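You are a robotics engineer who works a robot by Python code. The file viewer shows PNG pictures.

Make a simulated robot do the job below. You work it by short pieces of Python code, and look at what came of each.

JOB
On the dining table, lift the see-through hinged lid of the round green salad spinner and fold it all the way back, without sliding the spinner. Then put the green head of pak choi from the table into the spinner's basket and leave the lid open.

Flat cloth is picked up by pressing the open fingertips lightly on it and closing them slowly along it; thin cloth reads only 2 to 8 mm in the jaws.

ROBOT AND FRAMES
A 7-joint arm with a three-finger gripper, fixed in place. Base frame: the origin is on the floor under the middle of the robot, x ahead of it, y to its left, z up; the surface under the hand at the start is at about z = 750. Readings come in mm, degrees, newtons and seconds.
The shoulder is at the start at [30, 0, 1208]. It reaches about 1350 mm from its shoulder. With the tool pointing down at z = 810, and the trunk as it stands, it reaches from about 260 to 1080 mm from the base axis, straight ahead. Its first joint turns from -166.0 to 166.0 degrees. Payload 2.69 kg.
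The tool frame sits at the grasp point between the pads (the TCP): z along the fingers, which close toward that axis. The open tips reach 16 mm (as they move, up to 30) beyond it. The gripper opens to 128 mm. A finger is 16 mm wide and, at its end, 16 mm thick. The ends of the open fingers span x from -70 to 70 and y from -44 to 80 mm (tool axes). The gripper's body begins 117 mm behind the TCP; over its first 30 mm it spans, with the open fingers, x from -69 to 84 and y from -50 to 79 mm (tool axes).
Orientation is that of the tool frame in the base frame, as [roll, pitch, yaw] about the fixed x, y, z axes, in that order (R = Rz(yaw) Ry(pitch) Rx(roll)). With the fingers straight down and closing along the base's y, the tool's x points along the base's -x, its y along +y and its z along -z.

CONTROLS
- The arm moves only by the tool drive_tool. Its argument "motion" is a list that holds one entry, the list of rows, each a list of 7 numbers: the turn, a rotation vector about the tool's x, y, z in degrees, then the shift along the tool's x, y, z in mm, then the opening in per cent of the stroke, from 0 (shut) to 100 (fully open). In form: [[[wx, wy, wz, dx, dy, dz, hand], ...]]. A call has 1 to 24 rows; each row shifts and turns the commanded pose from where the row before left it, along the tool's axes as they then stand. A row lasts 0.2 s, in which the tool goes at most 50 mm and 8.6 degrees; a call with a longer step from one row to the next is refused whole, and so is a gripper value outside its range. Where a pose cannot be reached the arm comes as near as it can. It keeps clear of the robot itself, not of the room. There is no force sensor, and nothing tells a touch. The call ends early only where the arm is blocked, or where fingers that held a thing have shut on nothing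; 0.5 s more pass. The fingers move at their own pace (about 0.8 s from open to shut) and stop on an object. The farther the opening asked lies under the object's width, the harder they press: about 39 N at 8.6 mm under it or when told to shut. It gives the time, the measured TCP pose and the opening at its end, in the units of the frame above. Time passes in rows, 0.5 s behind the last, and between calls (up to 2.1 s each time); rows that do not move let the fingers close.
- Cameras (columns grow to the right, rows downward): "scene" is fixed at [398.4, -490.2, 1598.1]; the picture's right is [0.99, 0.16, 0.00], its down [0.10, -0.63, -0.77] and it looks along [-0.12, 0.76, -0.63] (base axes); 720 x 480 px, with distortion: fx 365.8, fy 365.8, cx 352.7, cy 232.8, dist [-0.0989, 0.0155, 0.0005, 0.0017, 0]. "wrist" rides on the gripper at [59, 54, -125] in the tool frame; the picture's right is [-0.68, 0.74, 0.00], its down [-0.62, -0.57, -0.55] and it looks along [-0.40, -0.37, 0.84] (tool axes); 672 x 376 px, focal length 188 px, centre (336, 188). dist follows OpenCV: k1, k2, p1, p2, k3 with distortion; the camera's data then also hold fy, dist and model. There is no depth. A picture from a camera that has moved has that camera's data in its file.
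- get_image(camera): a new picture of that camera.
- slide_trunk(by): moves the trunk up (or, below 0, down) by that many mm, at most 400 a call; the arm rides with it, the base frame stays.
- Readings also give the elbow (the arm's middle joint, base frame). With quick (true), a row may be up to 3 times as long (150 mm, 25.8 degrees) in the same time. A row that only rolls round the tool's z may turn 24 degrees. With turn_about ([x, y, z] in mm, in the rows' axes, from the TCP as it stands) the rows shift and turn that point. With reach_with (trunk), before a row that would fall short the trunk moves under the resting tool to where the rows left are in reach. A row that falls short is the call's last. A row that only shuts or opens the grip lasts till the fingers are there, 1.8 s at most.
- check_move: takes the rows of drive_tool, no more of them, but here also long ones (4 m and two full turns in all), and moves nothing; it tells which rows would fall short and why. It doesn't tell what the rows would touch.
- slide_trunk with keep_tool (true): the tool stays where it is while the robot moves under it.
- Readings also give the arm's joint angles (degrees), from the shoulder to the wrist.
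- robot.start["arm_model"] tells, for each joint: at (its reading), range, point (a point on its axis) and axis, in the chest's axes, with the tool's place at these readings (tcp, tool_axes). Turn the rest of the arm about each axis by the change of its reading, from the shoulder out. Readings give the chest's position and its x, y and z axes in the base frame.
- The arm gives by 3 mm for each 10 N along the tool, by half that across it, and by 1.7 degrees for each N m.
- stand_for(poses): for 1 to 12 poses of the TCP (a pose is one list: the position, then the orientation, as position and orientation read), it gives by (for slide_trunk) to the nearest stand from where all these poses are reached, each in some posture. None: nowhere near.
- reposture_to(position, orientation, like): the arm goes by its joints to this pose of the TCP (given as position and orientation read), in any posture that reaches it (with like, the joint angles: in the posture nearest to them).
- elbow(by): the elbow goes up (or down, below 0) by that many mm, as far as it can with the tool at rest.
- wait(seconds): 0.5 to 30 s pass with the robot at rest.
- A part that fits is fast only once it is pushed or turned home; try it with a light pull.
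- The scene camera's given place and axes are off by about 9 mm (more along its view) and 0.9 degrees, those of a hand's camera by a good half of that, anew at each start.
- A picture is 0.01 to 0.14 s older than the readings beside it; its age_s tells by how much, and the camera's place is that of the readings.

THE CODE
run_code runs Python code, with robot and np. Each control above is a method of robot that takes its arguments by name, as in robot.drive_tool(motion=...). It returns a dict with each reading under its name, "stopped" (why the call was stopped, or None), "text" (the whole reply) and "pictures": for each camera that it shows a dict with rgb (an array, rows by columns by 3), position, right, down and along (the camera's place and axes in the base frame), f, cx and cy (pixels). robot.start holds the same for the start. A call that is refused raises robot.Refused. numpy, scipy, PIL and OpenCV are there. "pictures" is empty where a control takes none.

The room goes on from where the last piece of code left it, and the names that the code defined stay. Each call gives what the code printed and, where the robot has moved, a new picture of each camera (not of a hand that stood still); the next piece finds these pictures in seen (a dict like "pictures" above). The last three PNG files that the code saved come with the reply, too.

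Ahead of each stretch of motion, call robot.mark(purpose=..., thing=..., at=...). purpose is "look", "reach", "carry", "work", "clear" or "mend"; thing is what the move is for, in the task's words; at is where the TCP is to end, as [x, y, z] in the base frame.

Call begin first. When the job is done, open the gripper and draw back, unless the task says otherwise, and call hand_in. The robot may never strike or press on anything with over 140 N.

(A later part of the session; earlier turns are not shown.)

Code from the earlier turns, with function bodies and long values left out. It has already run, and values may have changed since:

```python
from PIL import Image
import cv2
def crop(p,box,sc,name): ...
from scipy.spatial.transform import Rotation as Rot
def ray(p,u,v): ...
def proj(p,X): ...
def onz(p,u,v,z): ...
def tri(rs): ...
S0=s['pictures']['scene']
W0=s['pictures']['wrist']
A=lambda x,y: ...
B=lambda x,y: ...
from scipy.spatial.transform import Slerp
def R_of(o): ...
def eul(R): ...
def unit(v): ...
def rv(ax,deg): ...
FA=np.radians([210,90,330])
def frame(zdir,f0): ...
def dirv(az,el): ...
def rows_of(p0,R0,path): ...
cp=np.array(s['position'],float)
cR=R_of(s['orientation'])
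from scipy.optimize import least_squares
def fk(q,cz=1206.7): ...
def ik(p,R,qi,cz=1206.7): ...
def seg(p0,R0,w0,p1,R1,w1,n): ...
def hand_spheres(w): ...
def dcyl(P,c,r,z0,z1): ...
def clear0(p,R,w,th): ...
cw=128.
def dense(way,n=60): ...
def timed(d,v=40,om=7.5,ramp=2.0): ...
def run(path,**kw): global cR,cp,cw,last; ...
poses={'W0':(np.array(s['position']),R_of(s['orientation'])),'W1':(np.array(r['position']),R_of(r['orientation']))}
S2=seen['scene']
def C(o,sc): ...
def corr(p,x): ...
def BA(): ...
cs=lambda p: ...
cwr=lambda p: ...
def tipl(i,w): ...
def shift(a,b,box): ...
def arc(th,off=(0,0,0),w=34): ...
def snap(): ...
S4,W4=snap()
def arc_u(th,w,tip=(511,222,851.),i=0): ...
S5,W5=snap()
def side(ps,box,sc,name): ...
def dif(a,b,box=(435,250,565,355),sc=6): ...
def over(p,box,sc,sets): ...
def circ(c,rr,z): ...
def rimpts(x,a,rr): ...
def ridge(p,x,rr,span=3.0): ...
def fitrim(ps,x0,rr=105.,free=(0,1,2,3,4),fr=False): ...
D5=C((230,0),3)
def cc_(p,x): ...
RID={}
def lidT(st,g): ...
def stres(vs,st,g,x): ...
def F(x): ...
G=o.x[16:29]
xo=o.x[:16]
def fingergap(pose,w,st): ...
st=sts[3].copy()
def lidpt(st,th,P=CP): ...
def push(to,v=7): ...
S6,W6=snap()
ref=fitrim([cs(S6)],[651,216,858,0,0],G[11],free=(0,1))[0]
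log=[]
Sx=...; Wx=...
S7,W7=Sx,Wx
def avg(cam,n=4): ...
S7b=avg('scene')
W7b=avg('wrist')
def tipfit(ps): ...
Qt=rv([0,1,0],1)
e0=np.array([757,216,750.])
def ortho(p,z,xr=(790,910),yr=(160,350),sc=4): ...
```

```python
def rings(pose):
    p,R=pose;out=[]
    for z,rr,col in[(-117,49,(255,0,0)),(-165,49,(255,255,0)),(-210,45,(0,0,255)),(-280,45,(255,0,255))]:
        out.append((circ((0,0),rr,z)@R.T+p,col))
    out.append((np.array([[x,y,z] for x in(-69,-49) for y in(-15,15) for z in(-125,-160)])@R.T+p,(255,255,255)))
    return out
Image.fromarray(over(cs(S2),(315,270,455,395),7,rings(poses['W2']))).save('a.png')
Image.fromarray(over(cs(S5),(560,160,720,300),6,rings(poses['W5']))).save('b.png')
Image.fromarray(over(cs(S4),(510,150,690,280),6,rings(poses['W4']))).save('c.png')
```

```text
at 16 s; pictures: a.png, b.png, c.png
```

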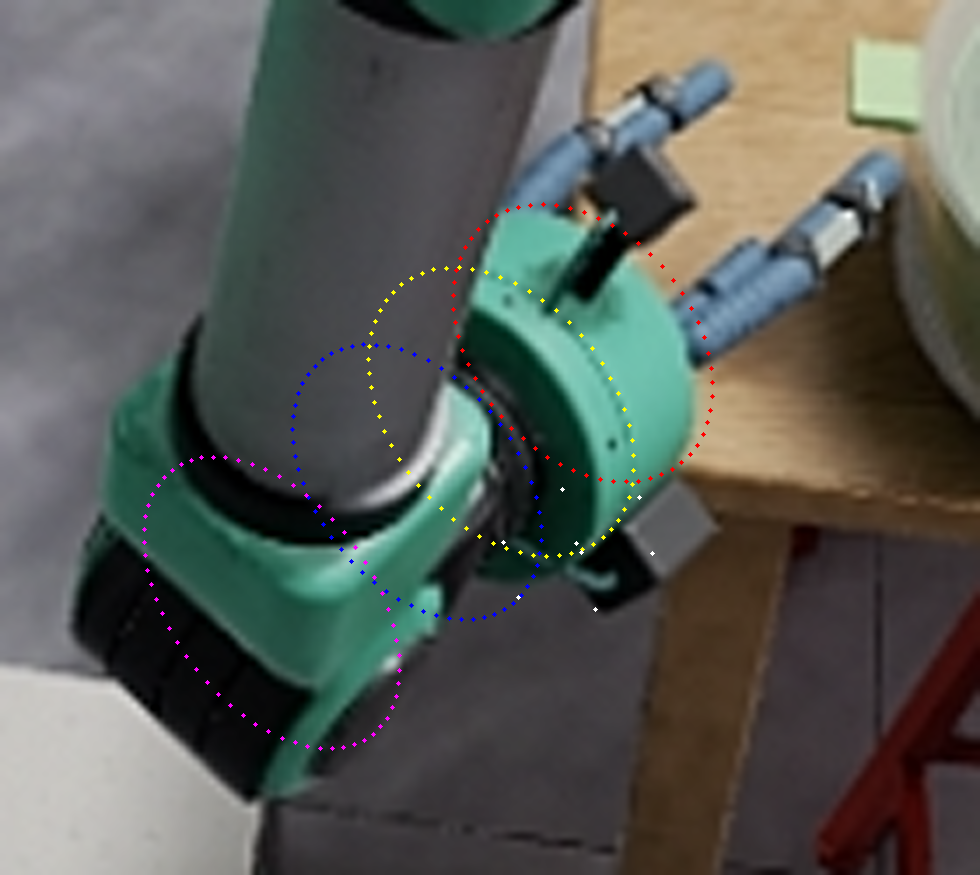

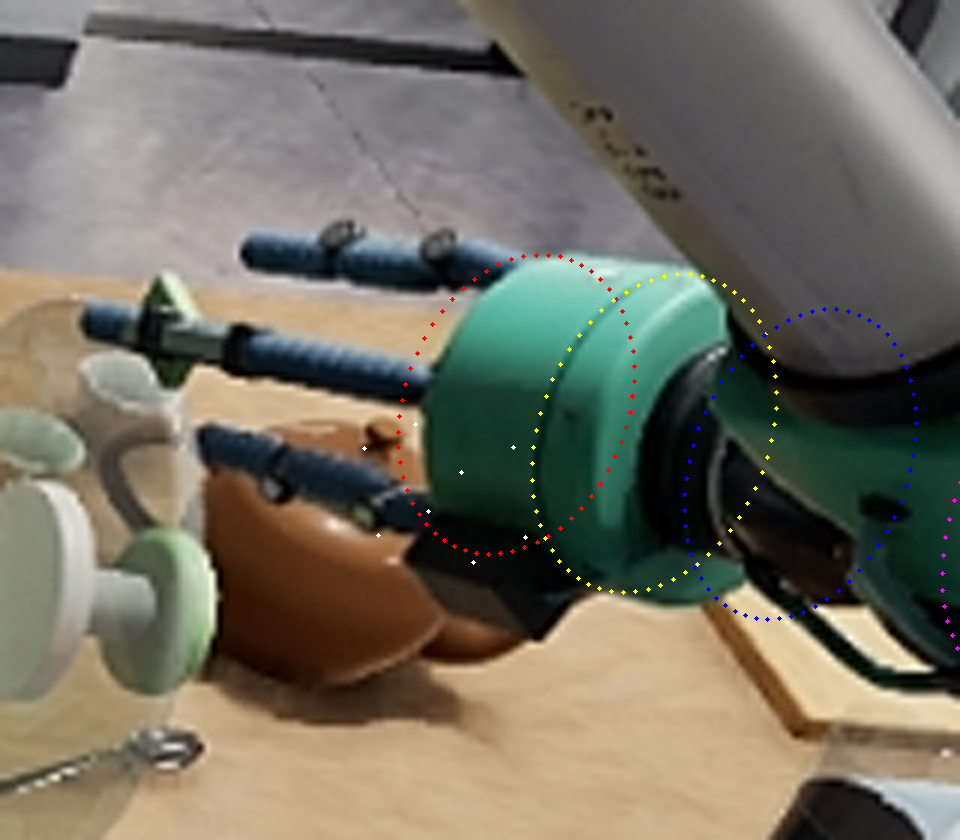

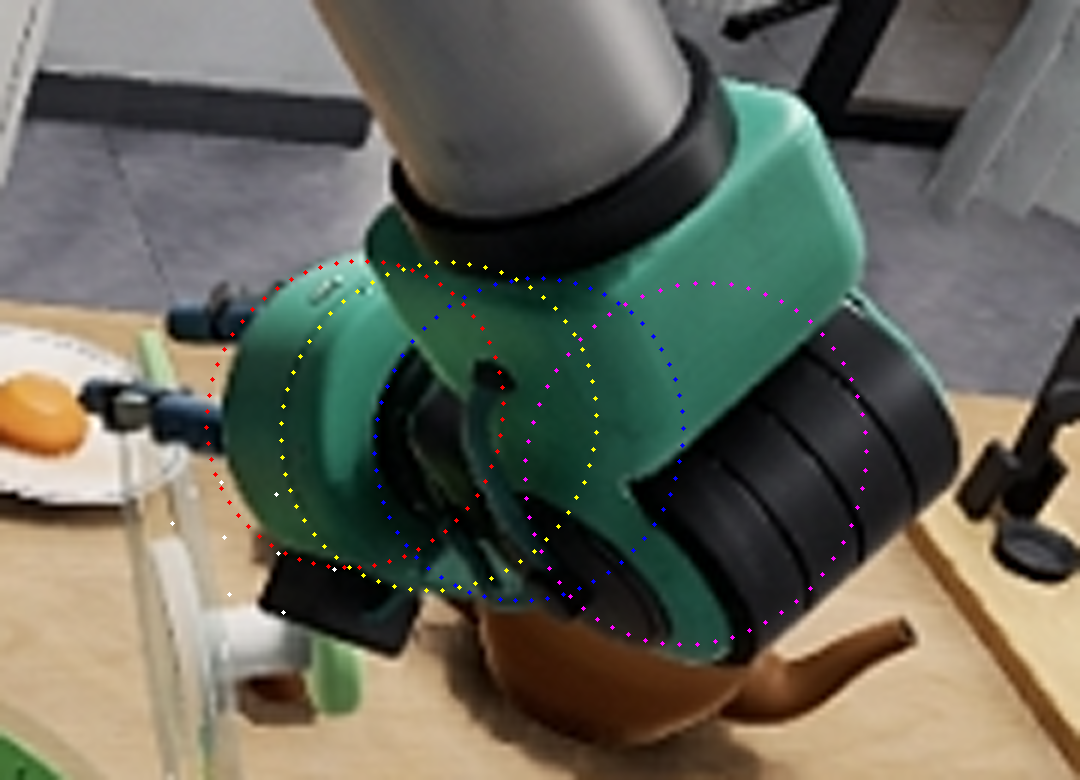

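```python
st=np.array([651.7,216.8,0.1,100.6])
def hand_spheres(w):
    rr=w/2+8;zt=tipl(0,w)[2]+1;L=[]
    for a in FA:
        u=np.array([np.cos(a),np.sin(a),0])
        for b in np.arange(0,66,5.): L.append([*(u*(rr+(0 if b<22 else 3))+[0,0,zt-b]),8 if b<22 else 12])
        for t in np.linspace(0,1,8): L.append([*(u*(rr+(32-rr)*t)+[0,0,(zt-65)*(1-t)-120*t]),10])
    for z in np.arange(-132,-185,-10):
        for a in np.radians(np.arange(0,360,15)): L.append([38*np.cos(a),38*np.sin(a),z,12])
    for z in(-200,-220,-240): L.append([0,0,z,42])
    for z in(-142,-155,-168): L.append([-50,29,z,25])
    L.append([62,57,-133,25]);L.append([48,44,-155,16])
    return np.array(L)
def ik3(p,R,qi,q3=None):
    def f(q):
        a,b,_=fk(q)
        return np.r_[a-p,300*Rot.from_matrix(R.T@b).as_rotvec(),0.2*(q[2]-(qi[2] if q3 is None else q3))]
    o=least_squares(f,qi,method='lm');return o.x,np.linalg.norm(o.fun[:6])
def arm_spheres(q):
    pts=fk(q)[2];u=unit(pts[4]-pts[5])
    return np.array([[*(pts[5]+u*b),58 if b<=100 or b>260 else 42] for b in np.arange(0,360,20.)])
def obst(P,rad):
    Q,t=lidT(st,G);Pl=(P-t)@Q
    tab=np.linalg.norm(np.maximum(np.abs(Pl-[-130,0,871.5])-[16,20,3],0),axis=1)
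    d=[dcyl(P,st[:2],122,750,868),dcyl(P,(st[0]+120,st[1]),25,840,868),np.minimum(dcyl(Pl,(0,0),122,866,877),tab),np.minimum(dcyl(Pl,(0,0),32,919,936),dcyl(Pl,(0,0),13,870,936))]
    return np.array([(x-rad).min() for x in d])
def clear(p,R,w,q=None):
    L=hand_spheres(w);P=L[:,:3]@R.T+p;out=list(obst(P,L[:,3]))+[(P[:,2]-L[:,3]-750).min()]
    if q is not None: a=arm_spheres(q);out.append(obst(a[:,:3],a[:,3]).min())
    return np.array(out)
qn=np.array(last['joint angles']);print(clear(cp,cR,70,qn))
for yg,lx,ly in [(270,4,24),(270,8,26),(270,8,30),(270,12,30),(265,10,34),(280,8,24),(280,8,28),(240,10,-38),(240,10,-45),(240,15,-50)]:
    zd=-unit([np.tan(np.radians(lx)),np.tan(np.radians(ly)),1])
    for f0 in range(0,360,60):
        R=frame(zd,dirv(f0,0));p=np.array([841,yg,773.])-22*zd
        q,e=ik3(p,R,np.array([-20,55,12,60,0,60,(f0*-1+340+180)%360-180.]),12)
        print(yg,lx,ly,f0,q,clear(p,R,80,q))
```

```text
[223.  214.   -7.5  50.2 318.3 199.4]
270 4 24 0 [-25.3  62.   12.   59.9 -22.6  62.2   9.6] [33.4 20.   4.9 53.7  1.4  3. ]
270 4 24 60 [-25.3  62.   12.   59.9 -22.6  62.2 -49.4] [ 21.1  44.7 -30.3  45.2  -1.3   3. ]
270 4 24 120 [ -25.3   62.    12.    59.9  -22.6   62.2 -113.8] [ 35.8  21.4 -10.5   8.1   2.1   3. ]
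270 4 24 180 [-25.3  62.   12.   59.9 -22.6  62.2 189.6] [20.7 43.8 -4.5 34.3 -1.4  3. ]
270 4 24 240 [-25.3  62.   12.   59.9 -22.6  62.2 130.6] [32.6 19.7  5.1 29.7  1.2  3. ]
270 4 24 300 [-25.3  62.   12.   59.9 -22.6  62.2  66.2] [19.6 40.9  4.3 53.6 -1.8  3. ]
270 8 26 0 [-25.3  64.6  12.   54.8 -21.4  68.6   8.4] [35.5 22.7 18.7 59.   1.3  7.3]
270 8 26 60 [-25.3  64.6  12.   54.8 -21.4  68.6 -51.7] [ 22.8  46.1 -20.3  40.   -4.1   7.4]
270 8 26 120 [ -25.3   64.6   12.    54.8  -21.4   68.6 -116.5] [39.  24.7 -4.9 19.6  2.7  7.3]
270 8 26 180 [-25.3  64.6  12.   54.8 -21.4  68.6 188.4] [22.9 46.1  7.3 37.  -4.1  7.3]
270 8 26 240 [-25.3  64.6  12.   54.8 -21.4  68.6 128.3] [35.5 22.7 18.7 40.   1.3  7.3]
270 8 26 300 [-25.3  64.6  12.   54.8 -21.4  68.6  63.5] [21.7 42.  18.2 59.1 -4.5  7.3]
270 8 30 0 [-26.4  66.2  12.   52.6 -24.3  71.8  10.6] [35.9 23.9 22.9 70.5 -1.5 16.7]
270 8 30 60 [-26.4  66.2  12.   52.6 -24.3  71.8 -48.8] [ 23.1  49.5 -21.3  50.2  -6.4  16.7]
270 8 30 120 [ -26.4   66.2   12.    52.6  -24.3   71.8 -115.6] [40.3 26.3  5.5 27.7  0.4 16.7]
270 8 30 180 [-26.4  66.2  12.   52.6 -24.3  71.8 190.6] [23.  49.   7.1 48.5 -6.5 16.7]
270 8 30 240 [-26.4  66.2  12.   52.6 -24.3  71.8 131.2] [35.5 23.8 22.9 49.3 -1.7 16.6]
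270 8 30 300 [-26.4  66.2  12.   52.6 -24.3  71.8  64.4] [21.6 43.7 23.3 70.6 -7.2 16.6]
270 12 30 0 [-25.8  68.2  12.   48.2 -22.   76.4   8.6] [37.3 25.4 30.2 70.6 -0.3 13.5]
270 12 30 60 [-25.8  68.2  12.   48.2 -22.   76.4 -52.6] [ 23.7  48.5 -10.2  42.4  -7.9  13.5]
270 12 30 120 [ -25.8   68.2   12.    48.2  -22.    76.4 -118.7] [42.3 28.3  8.  35.2  2.2 13.5]
270 12 30 180 [-25.8  68.2  12.   48.2 -22.   76.4 188.6] [24.  49.5 18.  47.1 -7.8 13.5]
270 12 30 240 [-25.8  68.2  12.   48.2 -22.   76.4 127.4] [38.1 25.8 31.9 54.6  0.1 13.5]
270 12 30 300 [-25.8  68.2  12.   48.2 -22.   76.4  61.3] [22.5 43.5 31.8 70.7 -8.3 13.5]
265 10 34 0 [-26.8  68.6  12.   48.8 -26.1  76.9  11.4] [36.4 23.3 30.3 76.9 -3.7 20.1]
265 10 34 60 [-26.8  68.6  12.   48.8 -26.1  76.9 -48. ] [ 21.9  48.4 -17.2  54.   -9.3  20.1]
265 10 34 120 [ -26.8   68.6   12.    48.8  -26.1   76.9 -116.8] [42.3 26.6 12.  37.2 -0.8 20.1]
265 10 34 180 [-26.8  68.6  12.   48.8 -26.1  76.9 191.4] [21.7 47.9 12.4 55.1 -9.4 20.1]
265 10 34 240 [-26.8  68.6  12.   48.8 -26.1  76.9 132. ] [36.  23.1 30.3 57.1 -3.9 20.1]
265 10 34 300 [-26.8  68.6  12.   48.8 -26.1  76.9  63.2] [ 20.3  41.1  30.5  77.3 -10.4  20.1]
280 8 24 0 [-25.3  64.4  12.   54.7 -19.6  67.7   7.4] [37.1 27.5 19.5 62.1  2.8  9.9]
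280 8 24 60 [-25.3  64.4  12.   54.8 -19.6  67.7 -52.9] [ 26.7  52.9 -19.8  41.9  -2.9   9.9]
280 8 24 120 [ -25.3   64.4   12.    54.8  -19.6   67.7 -117. ] [40.1 28.9 -1.8 21.5  3.9  9.9]
280 8 24 180 [-25.3  64.4  12.   54.8 -19.6  67.7 187.4] [26.8 53.2  7.5 39.9 -2.8  9.9]
280 8 24 240 [-25.3  64.4  12.   54.8 -19.6  67.7 127.1] [37.3 27.6 19.5 43.2  2.8  9.8]
280 8 24 300 [-25.3  64.4  12.   54.8 -19.6  67.7  63. ] [25.5 49.5 19.2 62.2 -3.1  9.8]
280 8 28 0 [-26.4  65.9  12.   52.6 -22.6  70.9   9.7] [37.7 28.8 24.2 73.6 -0.1 19.6]
280 8 28 60 [-26.4  65.9  12.   52.6 -22.6  70.9 -50.1] [ 27.   56.2 -20.8  52.1  -5.3  19.6]
280 8 28 120 [ -26.4   65.9   12.    52.6  -22.6   70.9 -115.9] [41.4 30.5  8.8 29.8  1.5 19.6]
280 8 28 180 [-26.4  65.9  12.   52.6 -22.6  70.9 189.7] [26.9 55.9  7.2 51.5 -5.3 19.6]
280 8 28 240 [-26.4  65.9  12.   52.6 -22.6  70.9 129.9] [37.5 28.8 24.2 52.7 -0.2 19.6]
280 8 28 300 [-26.4  65.9  12.   52.6 -22.6  70.9  64.1] [25.4 51.2 24.3 73.7 -5.9 19.6]
240 10 -38 0 [ -3.8  59.7  12.   71.5  48.6  55.5 -64.1] [ 26.2  18.3 -23.5  19.6  -6.4   2.3]
240 10 -38 60 [  -3.8   59.7   12.    71.5   48.6   55.5 -114.3] [  9.5  -3.6  19.9   4.1 -12.9   2.3]
240 10 -38 120 [  -3.8   59.7   12.    71.5   48.6   55.5 -185.9] [ 36.9  16.9 -11.3  31.3  -6.9   2.3]
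240 10 -38 180 [ -3.8  59.7  12.   71.5  48.6  55.5 115.9] [  8.5   2.   21.   31.4 -11.6   2.3]
240 10 -38 240 [-3.8 59.7 12.  71.5 48.6 55.5 65.7] [28.9 26.8 20.9 31.4 -2.8  2.3]
240 10 -38 300 [-3.8 59.7 12.  71.5 48.6 55.5 -5.9] [  8.5   3.2   9.9  -8.9 -11.3   2.3]
240 10 -45 0 [ -1.9  61.4  12.   71.4  55.4  59.  -71.2] [ 18.9  15.4 -19.7  34.5 -10.8  19.9]
240 10 -45 60 [  -1.9   61.4   12.    71.4   55.4   59.  -118.1] [  9.6   0.2  22.1  24.4 -17.2  19.9]
240 10 -45 120 [  -1.9   61.4   12.    71.4   55.4   59.  -195.7] [ 33.   11.8   3.2  53.  -12.4  19.9]
240 10 -45 180 [ -1.9  61.4  12.   71.4  55.4  59.  108.8] [  8.    9.   22.3  52.8 -15.   19.9]
240 10 -45 240 [-1.9 61.4 12.  71.4 55.4 59.  61.9] [26.1 26.5 22.4 52.8 -5.5 19.9]
240 10 -45 300 [ -1.9  61.4  12.   71.4  55.4  59.  -15.7] [  8.2  12.5   5.2   7.2 -13.9  19.9]
240 15 -50 0 [ -0.8  64.2  12.   67.8  56.5  65.3 -72.5] [ 24.   16.7  -6.8  50.  -12.9  33.6]
240 15 -50 60 [  -0.8   64.2   12.    67.8   56.5   65.3 -115.1] [ 12.1   4.6  34.6  36.1 -20.7  33.6]
240 15 -50 120 [  -0.8   64.2   12.    67.8   56.5   65.3 -196.8] [ 33.6  13.2  19.8  66.9 -14.6  33.6]
240 15 -50 180 [ -0.8  64.2  12.   67.8  56.5  65.3 107.5] [  9.7  16.   34.3  66.9 -18.2  33.6]
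240 15 -50 240 [-0.8 64.2 12.  67.8 56.5 65.3 64.9] [24.8 31.7 34.6 67.  -4.7 33.6]
240 15 -50 300 [ -0.8  64.2  12.   67.7  56.5  65.3 -16.8] [  9.9  19.5  13.5  16.9 -17.   33.6]
at 16 s; pictures: none, as the robot has not moved
```

```python
def pk_r(y): return np.interp(y,[197,215,250,280,300,322],[13,22,19.5,18.5,19,15])
def contacts(p,R,w,px=841,pz=771):
    out=[]
    for i in range(3):
        b=np.arange(0,40,.5);P=p+(tipl(i,w)[None]-np.outer(b,[0,0,1]))@R.T
        d=np.hypot(P[:,0]-px,P[:,2]-pz)-pk_r(P[:,1])-8;k=d.argmin()
        out.append((d[k],P[k,1],np.degrees(np.arctan2(P[k,2]-pz,abs(P[k,0]-px))),b[k]))
    return np.array(out)
def grasp(yg,lx,ly,f0,wo=74,cl=2.5):
    zd=-unit([np.tan(np.radians(lx)),np.tan(np.radians(ly)),1]);R=frame(zd,dirv(f0,0));p=np.array([841,yg,773.])-22*zd
    p[2]+=750+cl+8-min((p+R@tipl(i,w))[2] for i in range(3) for w in(55,wo))
    def f(v):
        c=contacts(p+[v[0],0,0],R,v[1]);return c[:,0]
    o=least_squares(f,[0,50.],diff_step=None)
    return p+[o.x[0],0,0],R,o.x[1]
for lx,ly in[(6,29),(10,30)]:
    for f0 in(225,232,240,248,255):
        p,R,w=grasp(270,lx,ly,f0);q,e=ik3(p,R,np.array([-26,66,12,52,-24,72,130.]),12)
        print(lx,ly,f0,p,round(w,1),contacts(p,R,w).round(0).tolist(),contacts(p,R,74)[:,0],clear(p,R,74,q),[clear(p,R,74,ik3(p,R,q,a)[0])[-1].round() for a in(0,25)])
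```

```text
6 29 225 [834.1 280.6 798.2] 45.4 [[10.0, 253.0, 33.0, 0.0], [-4.0, 261.0, 27.0, 0.0], [-12.0, 300.0, 2.0, 7.0]] [22.1  9.3 -6.8] [18.7 17.3  7.8 33.6  1.6 18.8] [np.float64(20.0), np.float64(17.0)]
6 29 232 [835.  280.6 796.9] 49.0 [[8.0, 249.0, 36.0, 0.0], [-2.0, 264.0, 17.0, 0.0], [-8.0, 301.0, 1.0, 8.0]] [17.9 10.3 -2.3] [22.9 17.2  8.6 36.2  1.6 18.1] [np.float64(19.0), np.float64(16.0)]
6 29 240 [835.6 280.6 795.1] 51.4 [[5.0, 246.0, 40.0, 0.0], [-1.0, 268.0, 7.0, 0.0], [-4.0, 301.0, 1.0, 9.0]] [12.7 10.9  3. ] [28.5 18.9  9.9 41.6  1.6 17.2] [np.float64(18.0), np.float64(15.0)]
6 29 248 [835.8 280.6 792.7] 52.5 [[-0.0, 243.0, 44.0, 0.0], [0.0, 273.0, -4.0, 0.0], [0.0, 300.0, 2.0, 10.0]] [ 6.9 10.8  8. ] [34.7 22.6 10.8 49.4  1.6 16.1] [np.float64(17.0), np.float64(14.0)]
6 29 255 [836.1 280.6 790.3] 53.0 [[-5.0, 241.0, 49.0, 0.0], [0.0, 279.0, -7.0, 4.0], [3.0, 299.0, 7.0, 14.0]] [ 1.3 10.4 11.8] [40.9 27.4 11.8 57.5  1.6 15. ] [np.float64(16.0), np.float64(13.0)]
10 30 225 [835.8 280.9 797.9] 45.4 [[10.0, 254.0, 36.0, 0.0], [-5.0, 260.0, 23.0, 0.0], [-13.0, 301.0, 5.0, 8.0]] [22.5  8.9 -7.5] [21.6 18.7 17.9 36.7  1.6 18.5] [np.float64(20.0), np.float64(16.0)]
10 30 232 [836.6 280.9 796.2] 49.4 [[8.0, 250.0, 39.0, 0.0], [-2.0, 263.0, 12.0, 0.0], [-9.0, 302.0, 4.0, 10.0]] [18.   9.9 -2.7] [25.9 19.  19.6 41.   1.6 17.6] [np.float64(19.0), np.float64(15.0)]
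10 30 240 [836.9 280.9 793.8] 52.0 [[4.0, 246.0, 42.0, 0.0], [-1.0, 268.0, 0.0, 0.0], [-4.0, 302.0, 4.0, 11.0]] [12.4 10.5  2.8] [31.4 21.3 20.2 48.2  1.6 16.5] [np.float64(18.0), np.float64(14.0)]
10 30 248 [836.8 280.9 791. ] 52.9 [[-1.0, 243.0, 45.0, 0.0], [0.0, 273.0, -11.0, 0.0], [0.0, 301.0, 4.0, 12.0]] [ 6.2 10.6  8.2] [37.4 25.5 21.7 57.2  1.6 15.1] [np.float64(16.0), np.float64(13.0)]
10 30 255 [837.3 280.9 789.8] 53.2 [[-5.0, 242.0, 52.0, 0.0], [0.0, 279.0, -11.0, 4.0], [3.0, 300.0, 10.0, 15.0]] [ 1.3 10.5 11.8] [40.9 30.5 22.1 65.5  1.6 14.5] [np.float64(16.0), np.float64(12.0)]
at 16 s; pictures: none, as the robot has not moved
```

```python
from scipy.interpolate import CubicSpline,PchipInterpolator
def bez(pts,n):
    from math import comb
    pts=np.array(pts,float);m=len(pts)-1;t=np.linspace(0,1,n)[:,None]
    return sum(comb(m,i)*t**i*(1-t)**(m-i)*pts[i] for i in range(m+1))
Pg,Rg,wc=grasp(266,8,30,247,wo=80);print(Pg,eul(Rg),wc,contacts(Pg,Rg,wc))
nl=np.array([.983,0,-.184]);rl=np.array([.184,0,.983])
Ppre=Pg-70*Rg[:,2]
rel=[(cp-a*nl+b*rl,cR,cw) for a,b in[(2.5,0),(6,0),(10.5,1),(15,8),(17,24)]]
Pa=rel[-1][0]
Pc=bez([Pa,Pa+60*rl,[930,340,1130],Ppre-170*Rg[:,2],Ppre],120)
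sl=Slerp([0,1],Rot.from_matrix([cR,Rg]));L=np.r_[0,np.cumsum(np.linalg.norm(np.diff(Pc,axis=0),axis=1))]
u=np.clip((L-22)/(L[-1]-22-70),0,1);u=.6*u+.4*(3*u**2-2*u**3)
d=[(p,sl(t).as_matrix(),70+10*min(1,2*t)) for p,t in zip(Pc,u)]
pth=rel+timed(d,v=32,om=7.8,ramp=1.5)
print(len(pth),np.degrees(Rot.from_matrix(cR.T@Rg).magnitude()))
q=qn.copy()
for p,R,w in pth+[(Pg-35*Rg[:,2],Rg,80),(Pg,Rg,80)]:
    q,e=ik3(p,R,q,10);print(p,q,clear(p,R,w,q))
print(robot.check_move(motion=[rows_of(cp,cR,pth[2:]+[(Pg,Rg,80)])])['text'])
```

```text
[836.5 276.9 792.8] [-168.9   28.8   98.4] 52.650792717237735 [[  0.6 239.7  45.6   0. ]
 [ -0.1 268.1  -5.    0. ]
 [ -0.6 298.1   8.7  14. ]]
23 98.87036518392814
[ 860.5  214.8 1123.4] [  1.2  48.9  10.   64.4  56.1  91.3 126. ] [222.3 213.6  -5.   50.2 318.8 197.9]
[ 857.   214.8 1124.1] [  1.2  48.5  10.   65.1  56.1  91.1 125.8] [221.5 213.1  -1.7  50.2 319.5 197.1]
[ 852.8  214.8 1125.9] [  1.2  47.9  10.   66.   56.1  91.  125.5] [221.5 213.5   2.6  51.3 321.3 196.3]
[ 849.6  214.8 1133.6] [  1.2  47.2  10.   66.6  56.1  91.1 125.6] [227.4 220.    7.7  58.7 329.  200. ]
[ 850.6  214.8 1149.7] [  1.2  46.4  10.   66.2  56.1  91.8 126.7] [242.8 235.7  15.9  74.8 345.1 211.4]
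[ 853.4  216.4 1159.1] [  1.1  46.1  10.   65.4  56.2  92.2 127.5] [252.6 245.6  19.6  84.4 354.5 218.1]
[ 867.9  239.3 1166.4] [ -0.9  47.7  10.   60.   53.9  93.2 130.1] [265.4 257.7  18.1  95.9 361.6 216.8]
[ 877.5  263.2 1154.4] [ -3.6  50.4  10.   53.6  48.6  94.4 131.3] [260.7 252.7  15.   92.1 349.5 203.5]
[ 882.6  281.6 1139.3] [ -6.   52.8  10.   48.2  43.1  95.7 131.7] [252.9 244.9  14.5  87.2 334.7 191.2]
[ 885.3  296.7 1123.2] [ -8.4  55.1  10.   43.3  37.5  97.1 131.5] [244.4 236.6  13.1  83.5 319.3 180. ]
[ 886.4  309.3 1106.6] [-10.7  57.2  10.   39.1  31.7  98.4 130.8] [235.9 228.4   6.5  81.4 303.8 170.9]
[ 886.3  319.9 1089.5] [-12.9  59.1  10.   35.6  25.9  99.4 129.6] [223.1 220.3   6.3  80.6 288.1 164.3]
[ 885.2  328.8 1072. ] [-15.1  60.7  10.   33.1  19.9  99.9 128. ] [208.  208.   10.2  77.3 272.3 156.3]
[ 883.2  336.1 1053.8] [-17.4  61.9  10.   31.8  13.9  99.7 126.2] [192.8 193.2  14.1  68.5 256.3 148.7]
[ 880.5  341.8 1035. ] [-19.5  62.6  10.   31.8   7.8  98.7 124.3] [177.4 178.   17.6  61.  239.7 144.1]
[ 877.1  345.9 1015.2] [-21.7  62.9  10.   33.1   1.8  96.8 122.5] [161.6 162.3  20.   55.  222.3 142.3]
[873.  348.1 994.1] [-23.7  62.9  10.   35.5  -4.2  94.1 121.1] [145.1 145.8  22.   51.1 203.7 143.1]
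[868.2 348.3 971.2] [-25.7  62.7  10.   38.9 -10.3  90.7 120.2] [127.4 127.8  23.5  49.9 183.4 145.7]
[862.6 345.6 945.4] [-27.6  62.6  10.   43.  -16.4  86.7 120.2] [107.8 107.3  24.6  48.7 157.4 136. ]
[856.4 339.2 916.6] [-29.   62.6  10.   47.3 -22.1  82.6 120.9] [ 86.7  84.3  24.   51.9 125.6 123.2]
[850.9 329.3 888.6] [-28.7  63.2  10.   49.7 -22.5  79.8 121.7] [ 65.4  60.5  23.6  57.5  97.5 101.1]
[846.2 316.5 861.7] [-28.2  63.8  10.   51.8 -23.   77.1 122.4] [51.6 42.2 22.8 61.1 70.5 77.6]
[844.9 311.7 853. ] [-28.   64.   10.   52.4 -23.1  76.2 122.6] [49.  37.9 20.  63.2 61.8 69.5]
[840.7 294.3 822.9] [-27.2  64.9  10.   54.4 -23.8  73.3 123.2] [40.9 25.6 15.7 55.6 31.7 41.7]
[836.5 276.9 792.8] [-26.3  66.1  10.   56.1 -24.5  70.5 123.8] [33.5 18.9 15.6 49.7  1.6 14.8]
every row is in reach
at 16 s; pictures: scene, wrist
```

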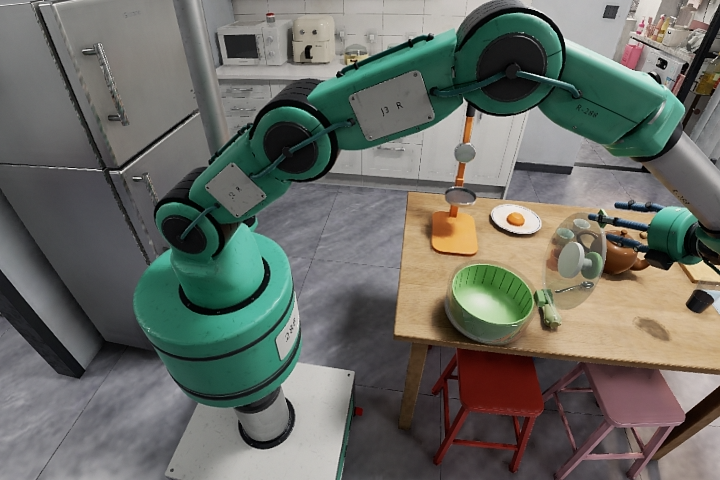

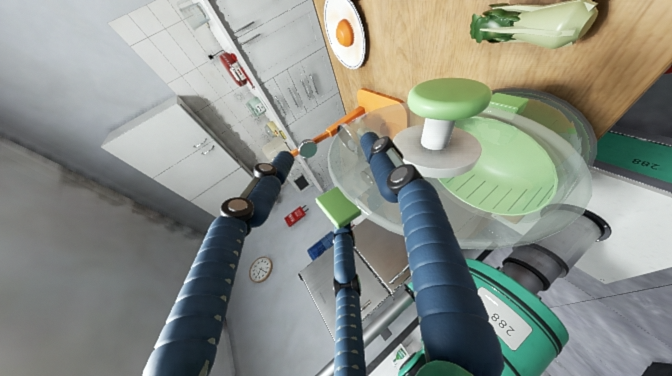

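```python
rel=[(cp-a*nl+b*rl,cR,cw) for a,b in[(2.5,0),(6,0),(10.5,1),(15,8),(17,24),(17,40),(17,46)]]
robot.mark(purpose='clear',thing='hinged lid of the salad spinner',at=rel[-1][0].tolist())
r=run(rel)
S8,W8=snap();poses['W8']=(np.array(r['position']),R_of(r['orientation']))
print(tipfit([cs(S8),cwr(W8)]),fitrim([cs(S8)],[651,216,858,0,0],G[11],free=(0,1)))
Image.fromarray(dif(S6,S8,(430,190,640,360),5)).save('a.png');crop(W8,(230,0,640,260),3,'c.png');crop(S8,(520,190,640,340),7,'b.png')
```

```text
time_s: 17.6
position: [855.5, 214.9, 1172.1]
orientation: [-118.0, -13.2, 27.0]
width: 69.9
joint angles: [1.2, 47.5, 5.6, 67.6, 56.1, 92.5, 128.4]
elbow: [482.0, -10.9, 1523.3]
joints allow a turn about the tool's z of: [40.0, -300.0]
trunk travel left (down, up): [-155.0, 195.0]
chest position: [0.0, 0.4, 1206.8]
chest axes: [[1.0, 0.0, -0.0002], [0.0, 1.0, 0.0], [0.0002, 0.0, 1.0]]
rows 7 cmd [ 854.7  214.8 1171.3] [-117.8  -13.4   27.2] err [0.8 0.1 0.8] [-0.3  0.   0.3]
[651.37, 217.37, 855.67, 0.21, -0.29] (array([650.6, 215.6, 858. ,   0. ,   0. , 106.7]), [129], 0.11)
at 18 s; pictures: scene, wrist, a.png, c.png, b.png
```

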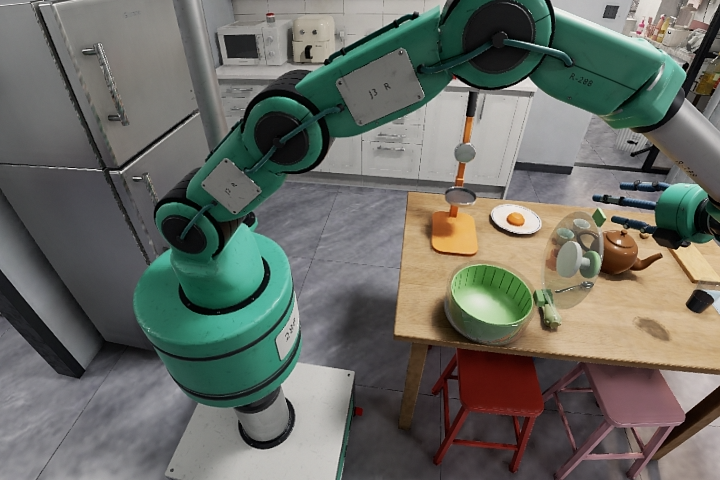

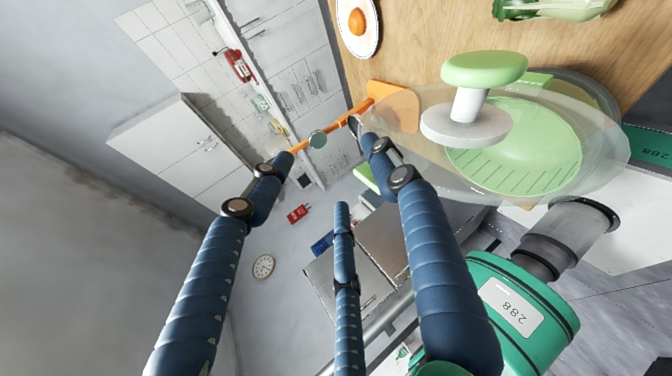

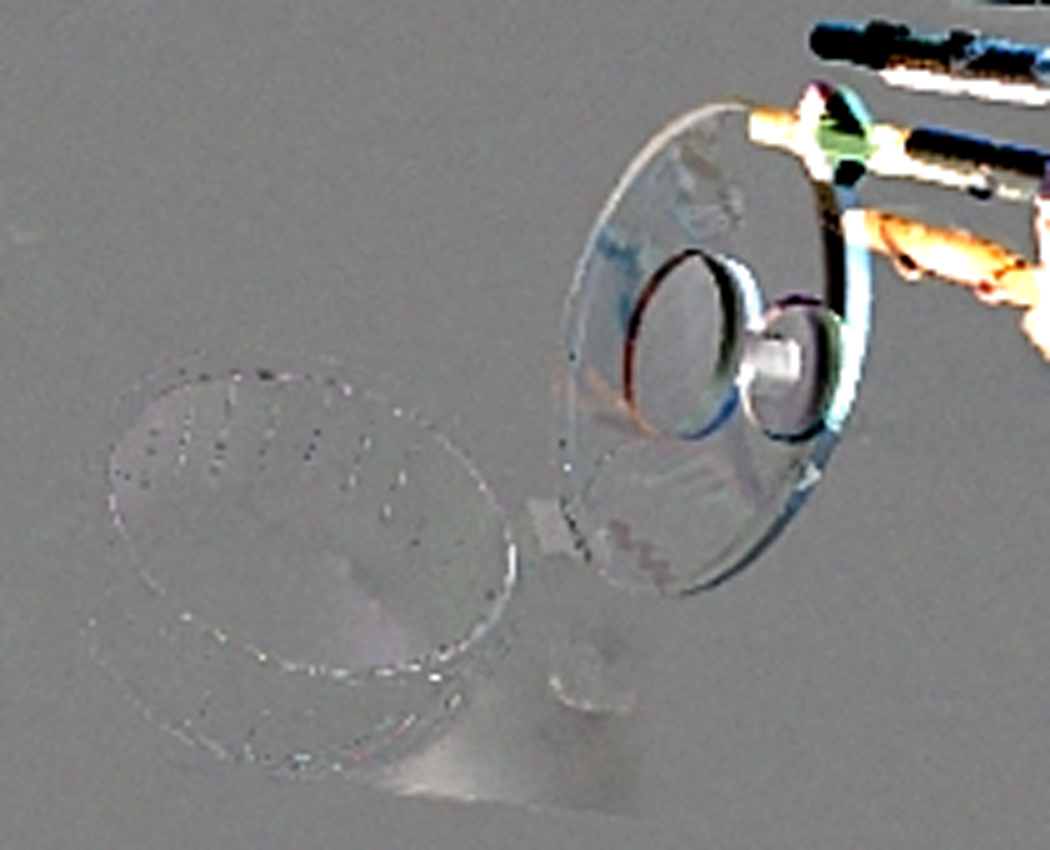

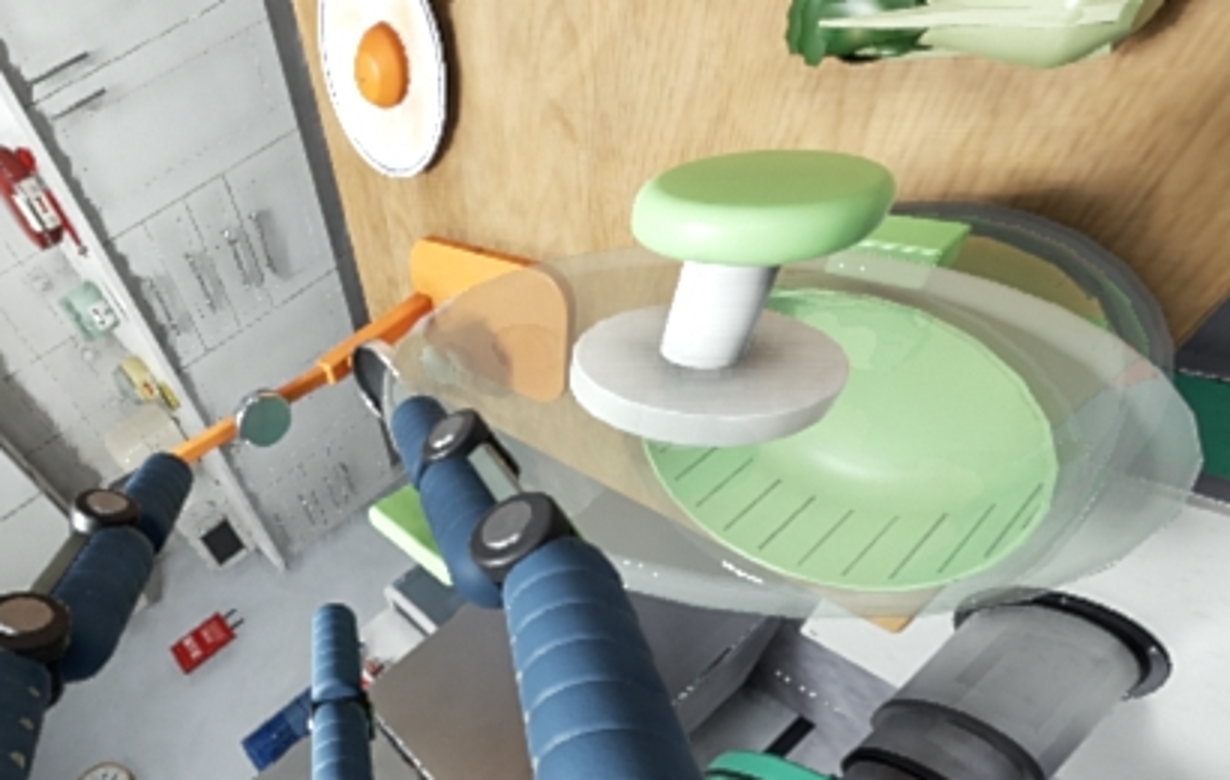

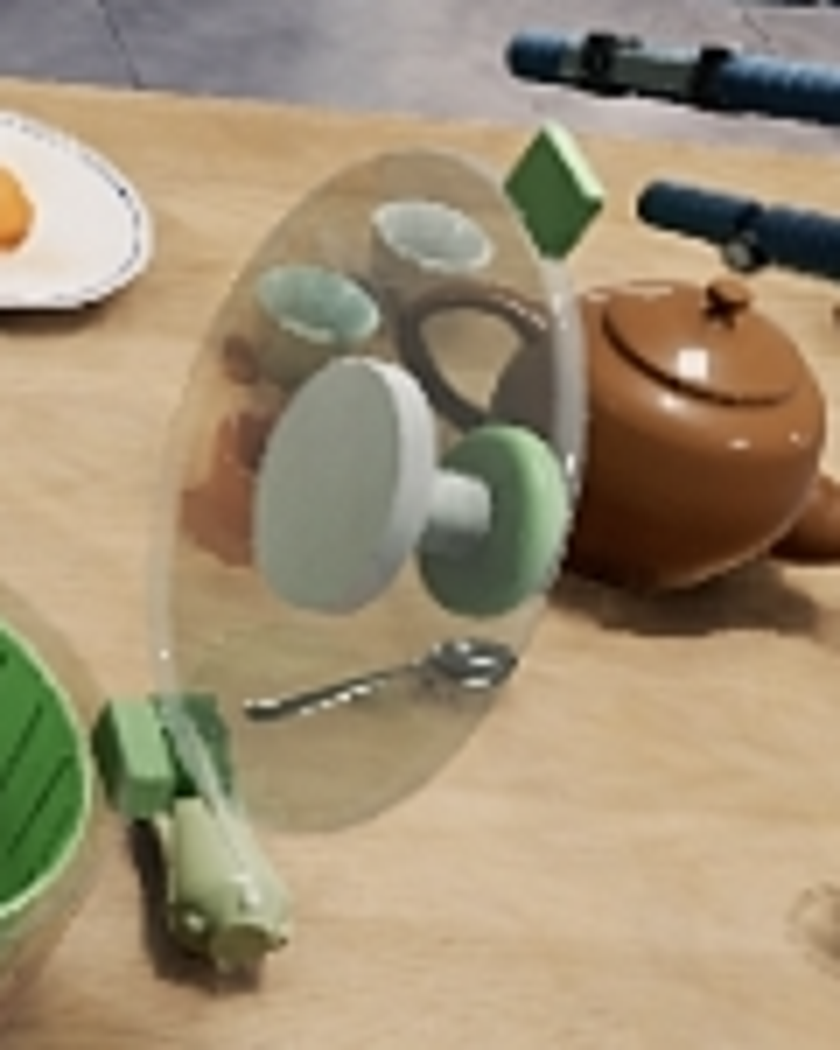

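```python
E8=C((520,190),7)
vs=[(S8,{0:E8(556,122),1:E8(607,198)},[]),(W8,{0:D5(368,508)},[D5(*u) for u in [(572,362),(850,368),(730,423),(620,406),(820,402),(620,315),(800,322)]])]
for p in (S8,W8):
    c=cc_(p,xo);RID[id(p)]=ridge(c,fitrim([c],[651,216,858,0,0],G[11],free=(0,1))[0],G[11],2.2)
o=least_squares(lambda v:np.concatenate(stres(vs,v,G,xo)),st,loss='soft_l1');print(o.x);st=o.x
sl=Slerp([0,1],Rot.from_matrix([cR,Rg]))
def mk(c1,c2,a=0,b=70):
    Pc=bez([cp,c1,c2,Ppre-110*Rg[:,2]+[6,0,0],Ppre],120);L=np.r_[0,np.cumsum(np.linalg.norm(np.diff(Pc,axis=0),axis=1))]
    u=np.clip((L-a)/(L[-1]-a-b),0,1);u=.7*u+.3*(3*u**2-2*u**3)
    return timed([(p,sl(t).as_matrix(),70+10*min(1,2*t)) for p,t in zip(Pc,u)],v=32,om=7.8,ramp=1.5)
qn=np.array(last['joint angles'])
pth=mk([885,290,1185],[905,385,1080],20,50)
q=qn.copy()
for p,R,w in pth:
    q,e=ik3(p,R,q,6);print(p,q,clear(p,R,w,q))
print(robot.check_move(motion=[rows_of(cp,cR,pth+[(Pg,Rg,80)])])['text'])
```

```text
[652.5 217.    0.4 100.6]
[ 858.4  224.2 1172.3] [  0.6  47.8   6.   66.6  56.5  92.5 128.7] [266.5 259.6  27.1  98.3 367.7 225.3]
[ 868.3  252.7 1167.9] [ -1.9  49.6   6.   61.9  53.6  92.7 130.4] [267.4 260.2  24.2  99.9 363.1 211. ]
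[ 875.6  277.8 1155.3] [ -4.7  52.1   6.   56.   48.2  93.8 131.5] [261.8 254.9  21.5  97.3 350.4 198. ]
[ 880.1  297.6 1138.9] [ -7.2  54.6   6.   50.6  42.6  95.  131.9] [253.3 246.9  24.5  93.5 334.4 186.3]
[ 882.7  313.3 1120.7] [ -9.6  57.    6.   45.7  36.9  96.3 131.7] [243.6 237.7  17.8  90.2 316.9 175.4]
[ 883.8  325.8 1101.2] [-11.9  59.3   6.   41.5  31.   97.5 130.9] [233.4 228.    9.1  87.9 298.6 166.3]
[ 883.7  335.4 1081. ] [-14.1  61.3   6.   38.1  25.   98.4 129.7] [216.4 218.1   6.1  86.7 279.8 158.5]
[ 882.6  342.7 1060.1] [-16.3  63.    6.   35.8  19.   98.7 128. ] [198.5 201.   10.1  79.4 260.8 148.5]
[ 880.6  347.8 1038.6] [-18.4  64.2   6.   34.8  12.8  98.2 126.1] [180.4 183.1  14.7  69.6 241.5 140.7]
[ 877.9  350.7 1016.6] [-20.5  64.9   6.   35.3   6.7  96.8 124.1] [162.2 164.9  18.7  61.5 221.8 135.7]
[874.3 351.6 993.7] [-22.5  65.2   6.   37.    0.5  94.5 122.4] [143.8 146.2  21.6  55.7 201.5 133.5]
[870.1 350.3 969.9] [-24.4  65.2   6.   39.9  -5.7  91.4 121.1] [125.1 126.7  23.8  50.5 180.2 133.7]
[865.  346.5 944.6] [-26.2  65.1   6.   43.6 -11.9  87.6 120.6] [105.7 106.1  25.5  48.5 157.4 128.9]
[859.1 339.6 917. ] [-27.9  65.    6.   48.  -18.2  83.4 120.8] [ 85.7  83.8  26.6  51.  128.1 117. ]
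[852.7 329.4 888.9] [-28.7  65.1   6.   51.9 -22.6  79.6 121.8] [ 66.4  61.1  25.2  56.1  97.7 100.8]
[846.8 316.5 861.8] [-28.2  65.6   6.   54.3 -23.   76.8 122.5] [51.2 41.9 22.3 60.1 70.6 77.1]
[844.9 311.7 853. ] [-28.   65.8   6.   55.1 -23.2  75.8 122.8] [48.1 37.2 19.3 62.4 61.8 69. ]
every row is in reach
at 18 s; pictures: scene, wrist
```

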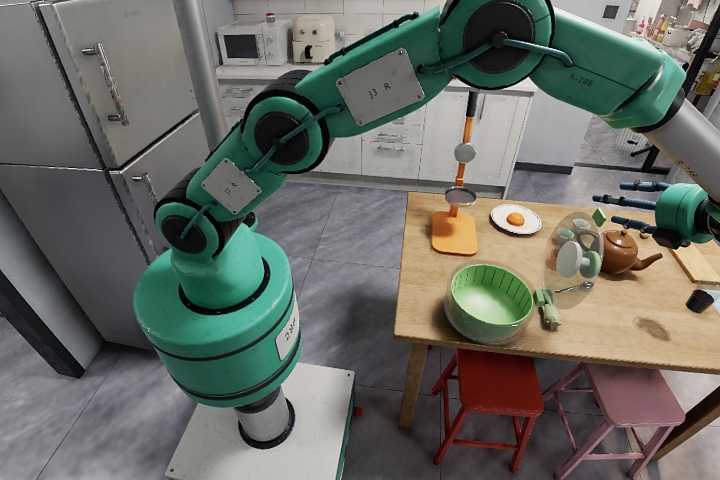

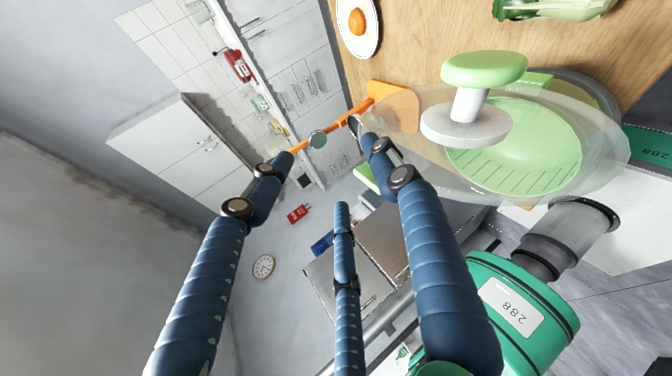

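```python
best=[]
import itertools
for c1,c2,a,b in itertools.product([[885,300,1190],[890,330,1190],[890,340,1205]],[[905,385,1080],[905,410,1110],[895,430,1110],[915,420,1090]],[0,20],[50,100]):
    pp=mk(c1,c2,a,b);cl=[clear(p,R,w)[:4].min() for p,R,w in pp[:-2]]
    reach=max(np.linalg.norm(p-280*R[:,2]-[30,0,1207]) for p,R,w in pp)
    ln=sum(np.linalg.norm(x[0]-y[0]) for x,y in zip(pp[:-1],pp[1:]))
    best.append((round(min(cl),1),round(reach),round(ln),len(pp),c1,c2,a,b))
for x in sorted(best,reverse=True)[:16]:print(x)
```

```text
(np.float64(22.8), 1047, 436, 18, [890, 340, 1205], [915, 420, 1090], 0, 100)
(np.float64(21.8), 1046, 437, 19, [890, 340, 1205], [915, 420, 1090], 20, 100)
(np.float64(21.3), 1046, 427, 18, [890, 330, 1190], [915, 420, 1090], 0, 100)
(np.float64(20.8), 1045, 427, 18, [890, 330, 1190], [915, 420, 1090], 20, 100)
(np.float64(20.2), 1043, 436, 17, [890, 340, 1205], [915, 420, 1090], 0, 50)
(np.float64(19.9), 1042, 427, 17, [890, 330, 1190], [915, 420, 1090], 0, 50)
(np.float64(19.8), 1042, 436, 17, [890, 340, 1205], [915, 420, 1090], 20, 50)
(np.float64(19.2), 1041, 427, 17, [890, 330, 1190], [915, 420, 1090], 20, 50)
(np.float64(18.1), 1043, 435, 18, [890, 340, 1205], [905, 410, 1110], 0, 100)
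(np.float64(16.8), 1042, 417, 18, [885, 300, 1190], [915, 420, 1090], 0, 100)
(np.float64(16.7), 1041, 435, 19, [890, 340, 1205], [905, 410, 1110], 20, 100)
(np.float64(16.6), 1042, 425, 18, [890, 330, 1190], [905, 410, 1110], 0, 100)
(np.float64(16.5), 1041, 416, 18, [885, 300, 1190], [915, 420, 1090], 20, 100)
(np.float64(16.4), 1042, 441, 18, [890, 340, 1205], [895, 430, 1110], 0, 100)
(np.float64(16.2), 1041, 442, 19, [890, 340, 1205], [895, 430, 1110], 20, 100)
(np.float64(16.0), 1041, 425, 18, [890, 330, 1190], [905, 410, 1110], 20, 100)
at 18 s; pictures: none, as the robot has not moved
```

```python
pth=mk([890,330,1190],[915,420,1090],0,60)
t=robot.check_move(motion=[rows_of(cp,cR,pth+[(Pg,Rg,80)])])['text'];print(t)
assert t.startswith('every')
robot.mark(purpose='reach',thing='green head of pak choi',at=Pg.tolist())
r=run(pth)
S9,W9=snap();poses['W9']=(np.array(r['position']),R_of(r['orientation']))
crop(W9,(220,70,480,300),4,'c.png');crop(S9,(480,120,680,340),5,'b.png')
print(clear(*poses['W9'],80,np.array(r['joint angles'])))
```

```text
every row is in reach
time_s: 21.4
position: [846.5, 312.3, 853.4]
orientation: [-168.9, 28.8, 98.4]
width: 81.3
joint angles: [-27.9, 64.3, 9.6, 52.3, -23.0, 76.5, 122.5]
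elbow: [489.2, 245.2, 1359.4]
joints allow a turn about the tool's z of: [50.0, -290.0]
trunk travel left (down, up): [-155.0, 195.0]
chest position: [-0.3, 0.6, 1206.9]
chest axes: [[1.0, 0.0, 0.0], [0.0, 1.0, -0.0002], [0.0, 0.0002, 1.0]]
rows 17 cmd [844.9 311.7 853. ] [-168.9   28.8   98.4] err [1.6 0.6 0.4] [ 0.  0. -0.]
[49.8 38.8 20.8 62.2 62.3 69.3]
at 21 s; pictures: scene, wrist, c.png, b.png
```

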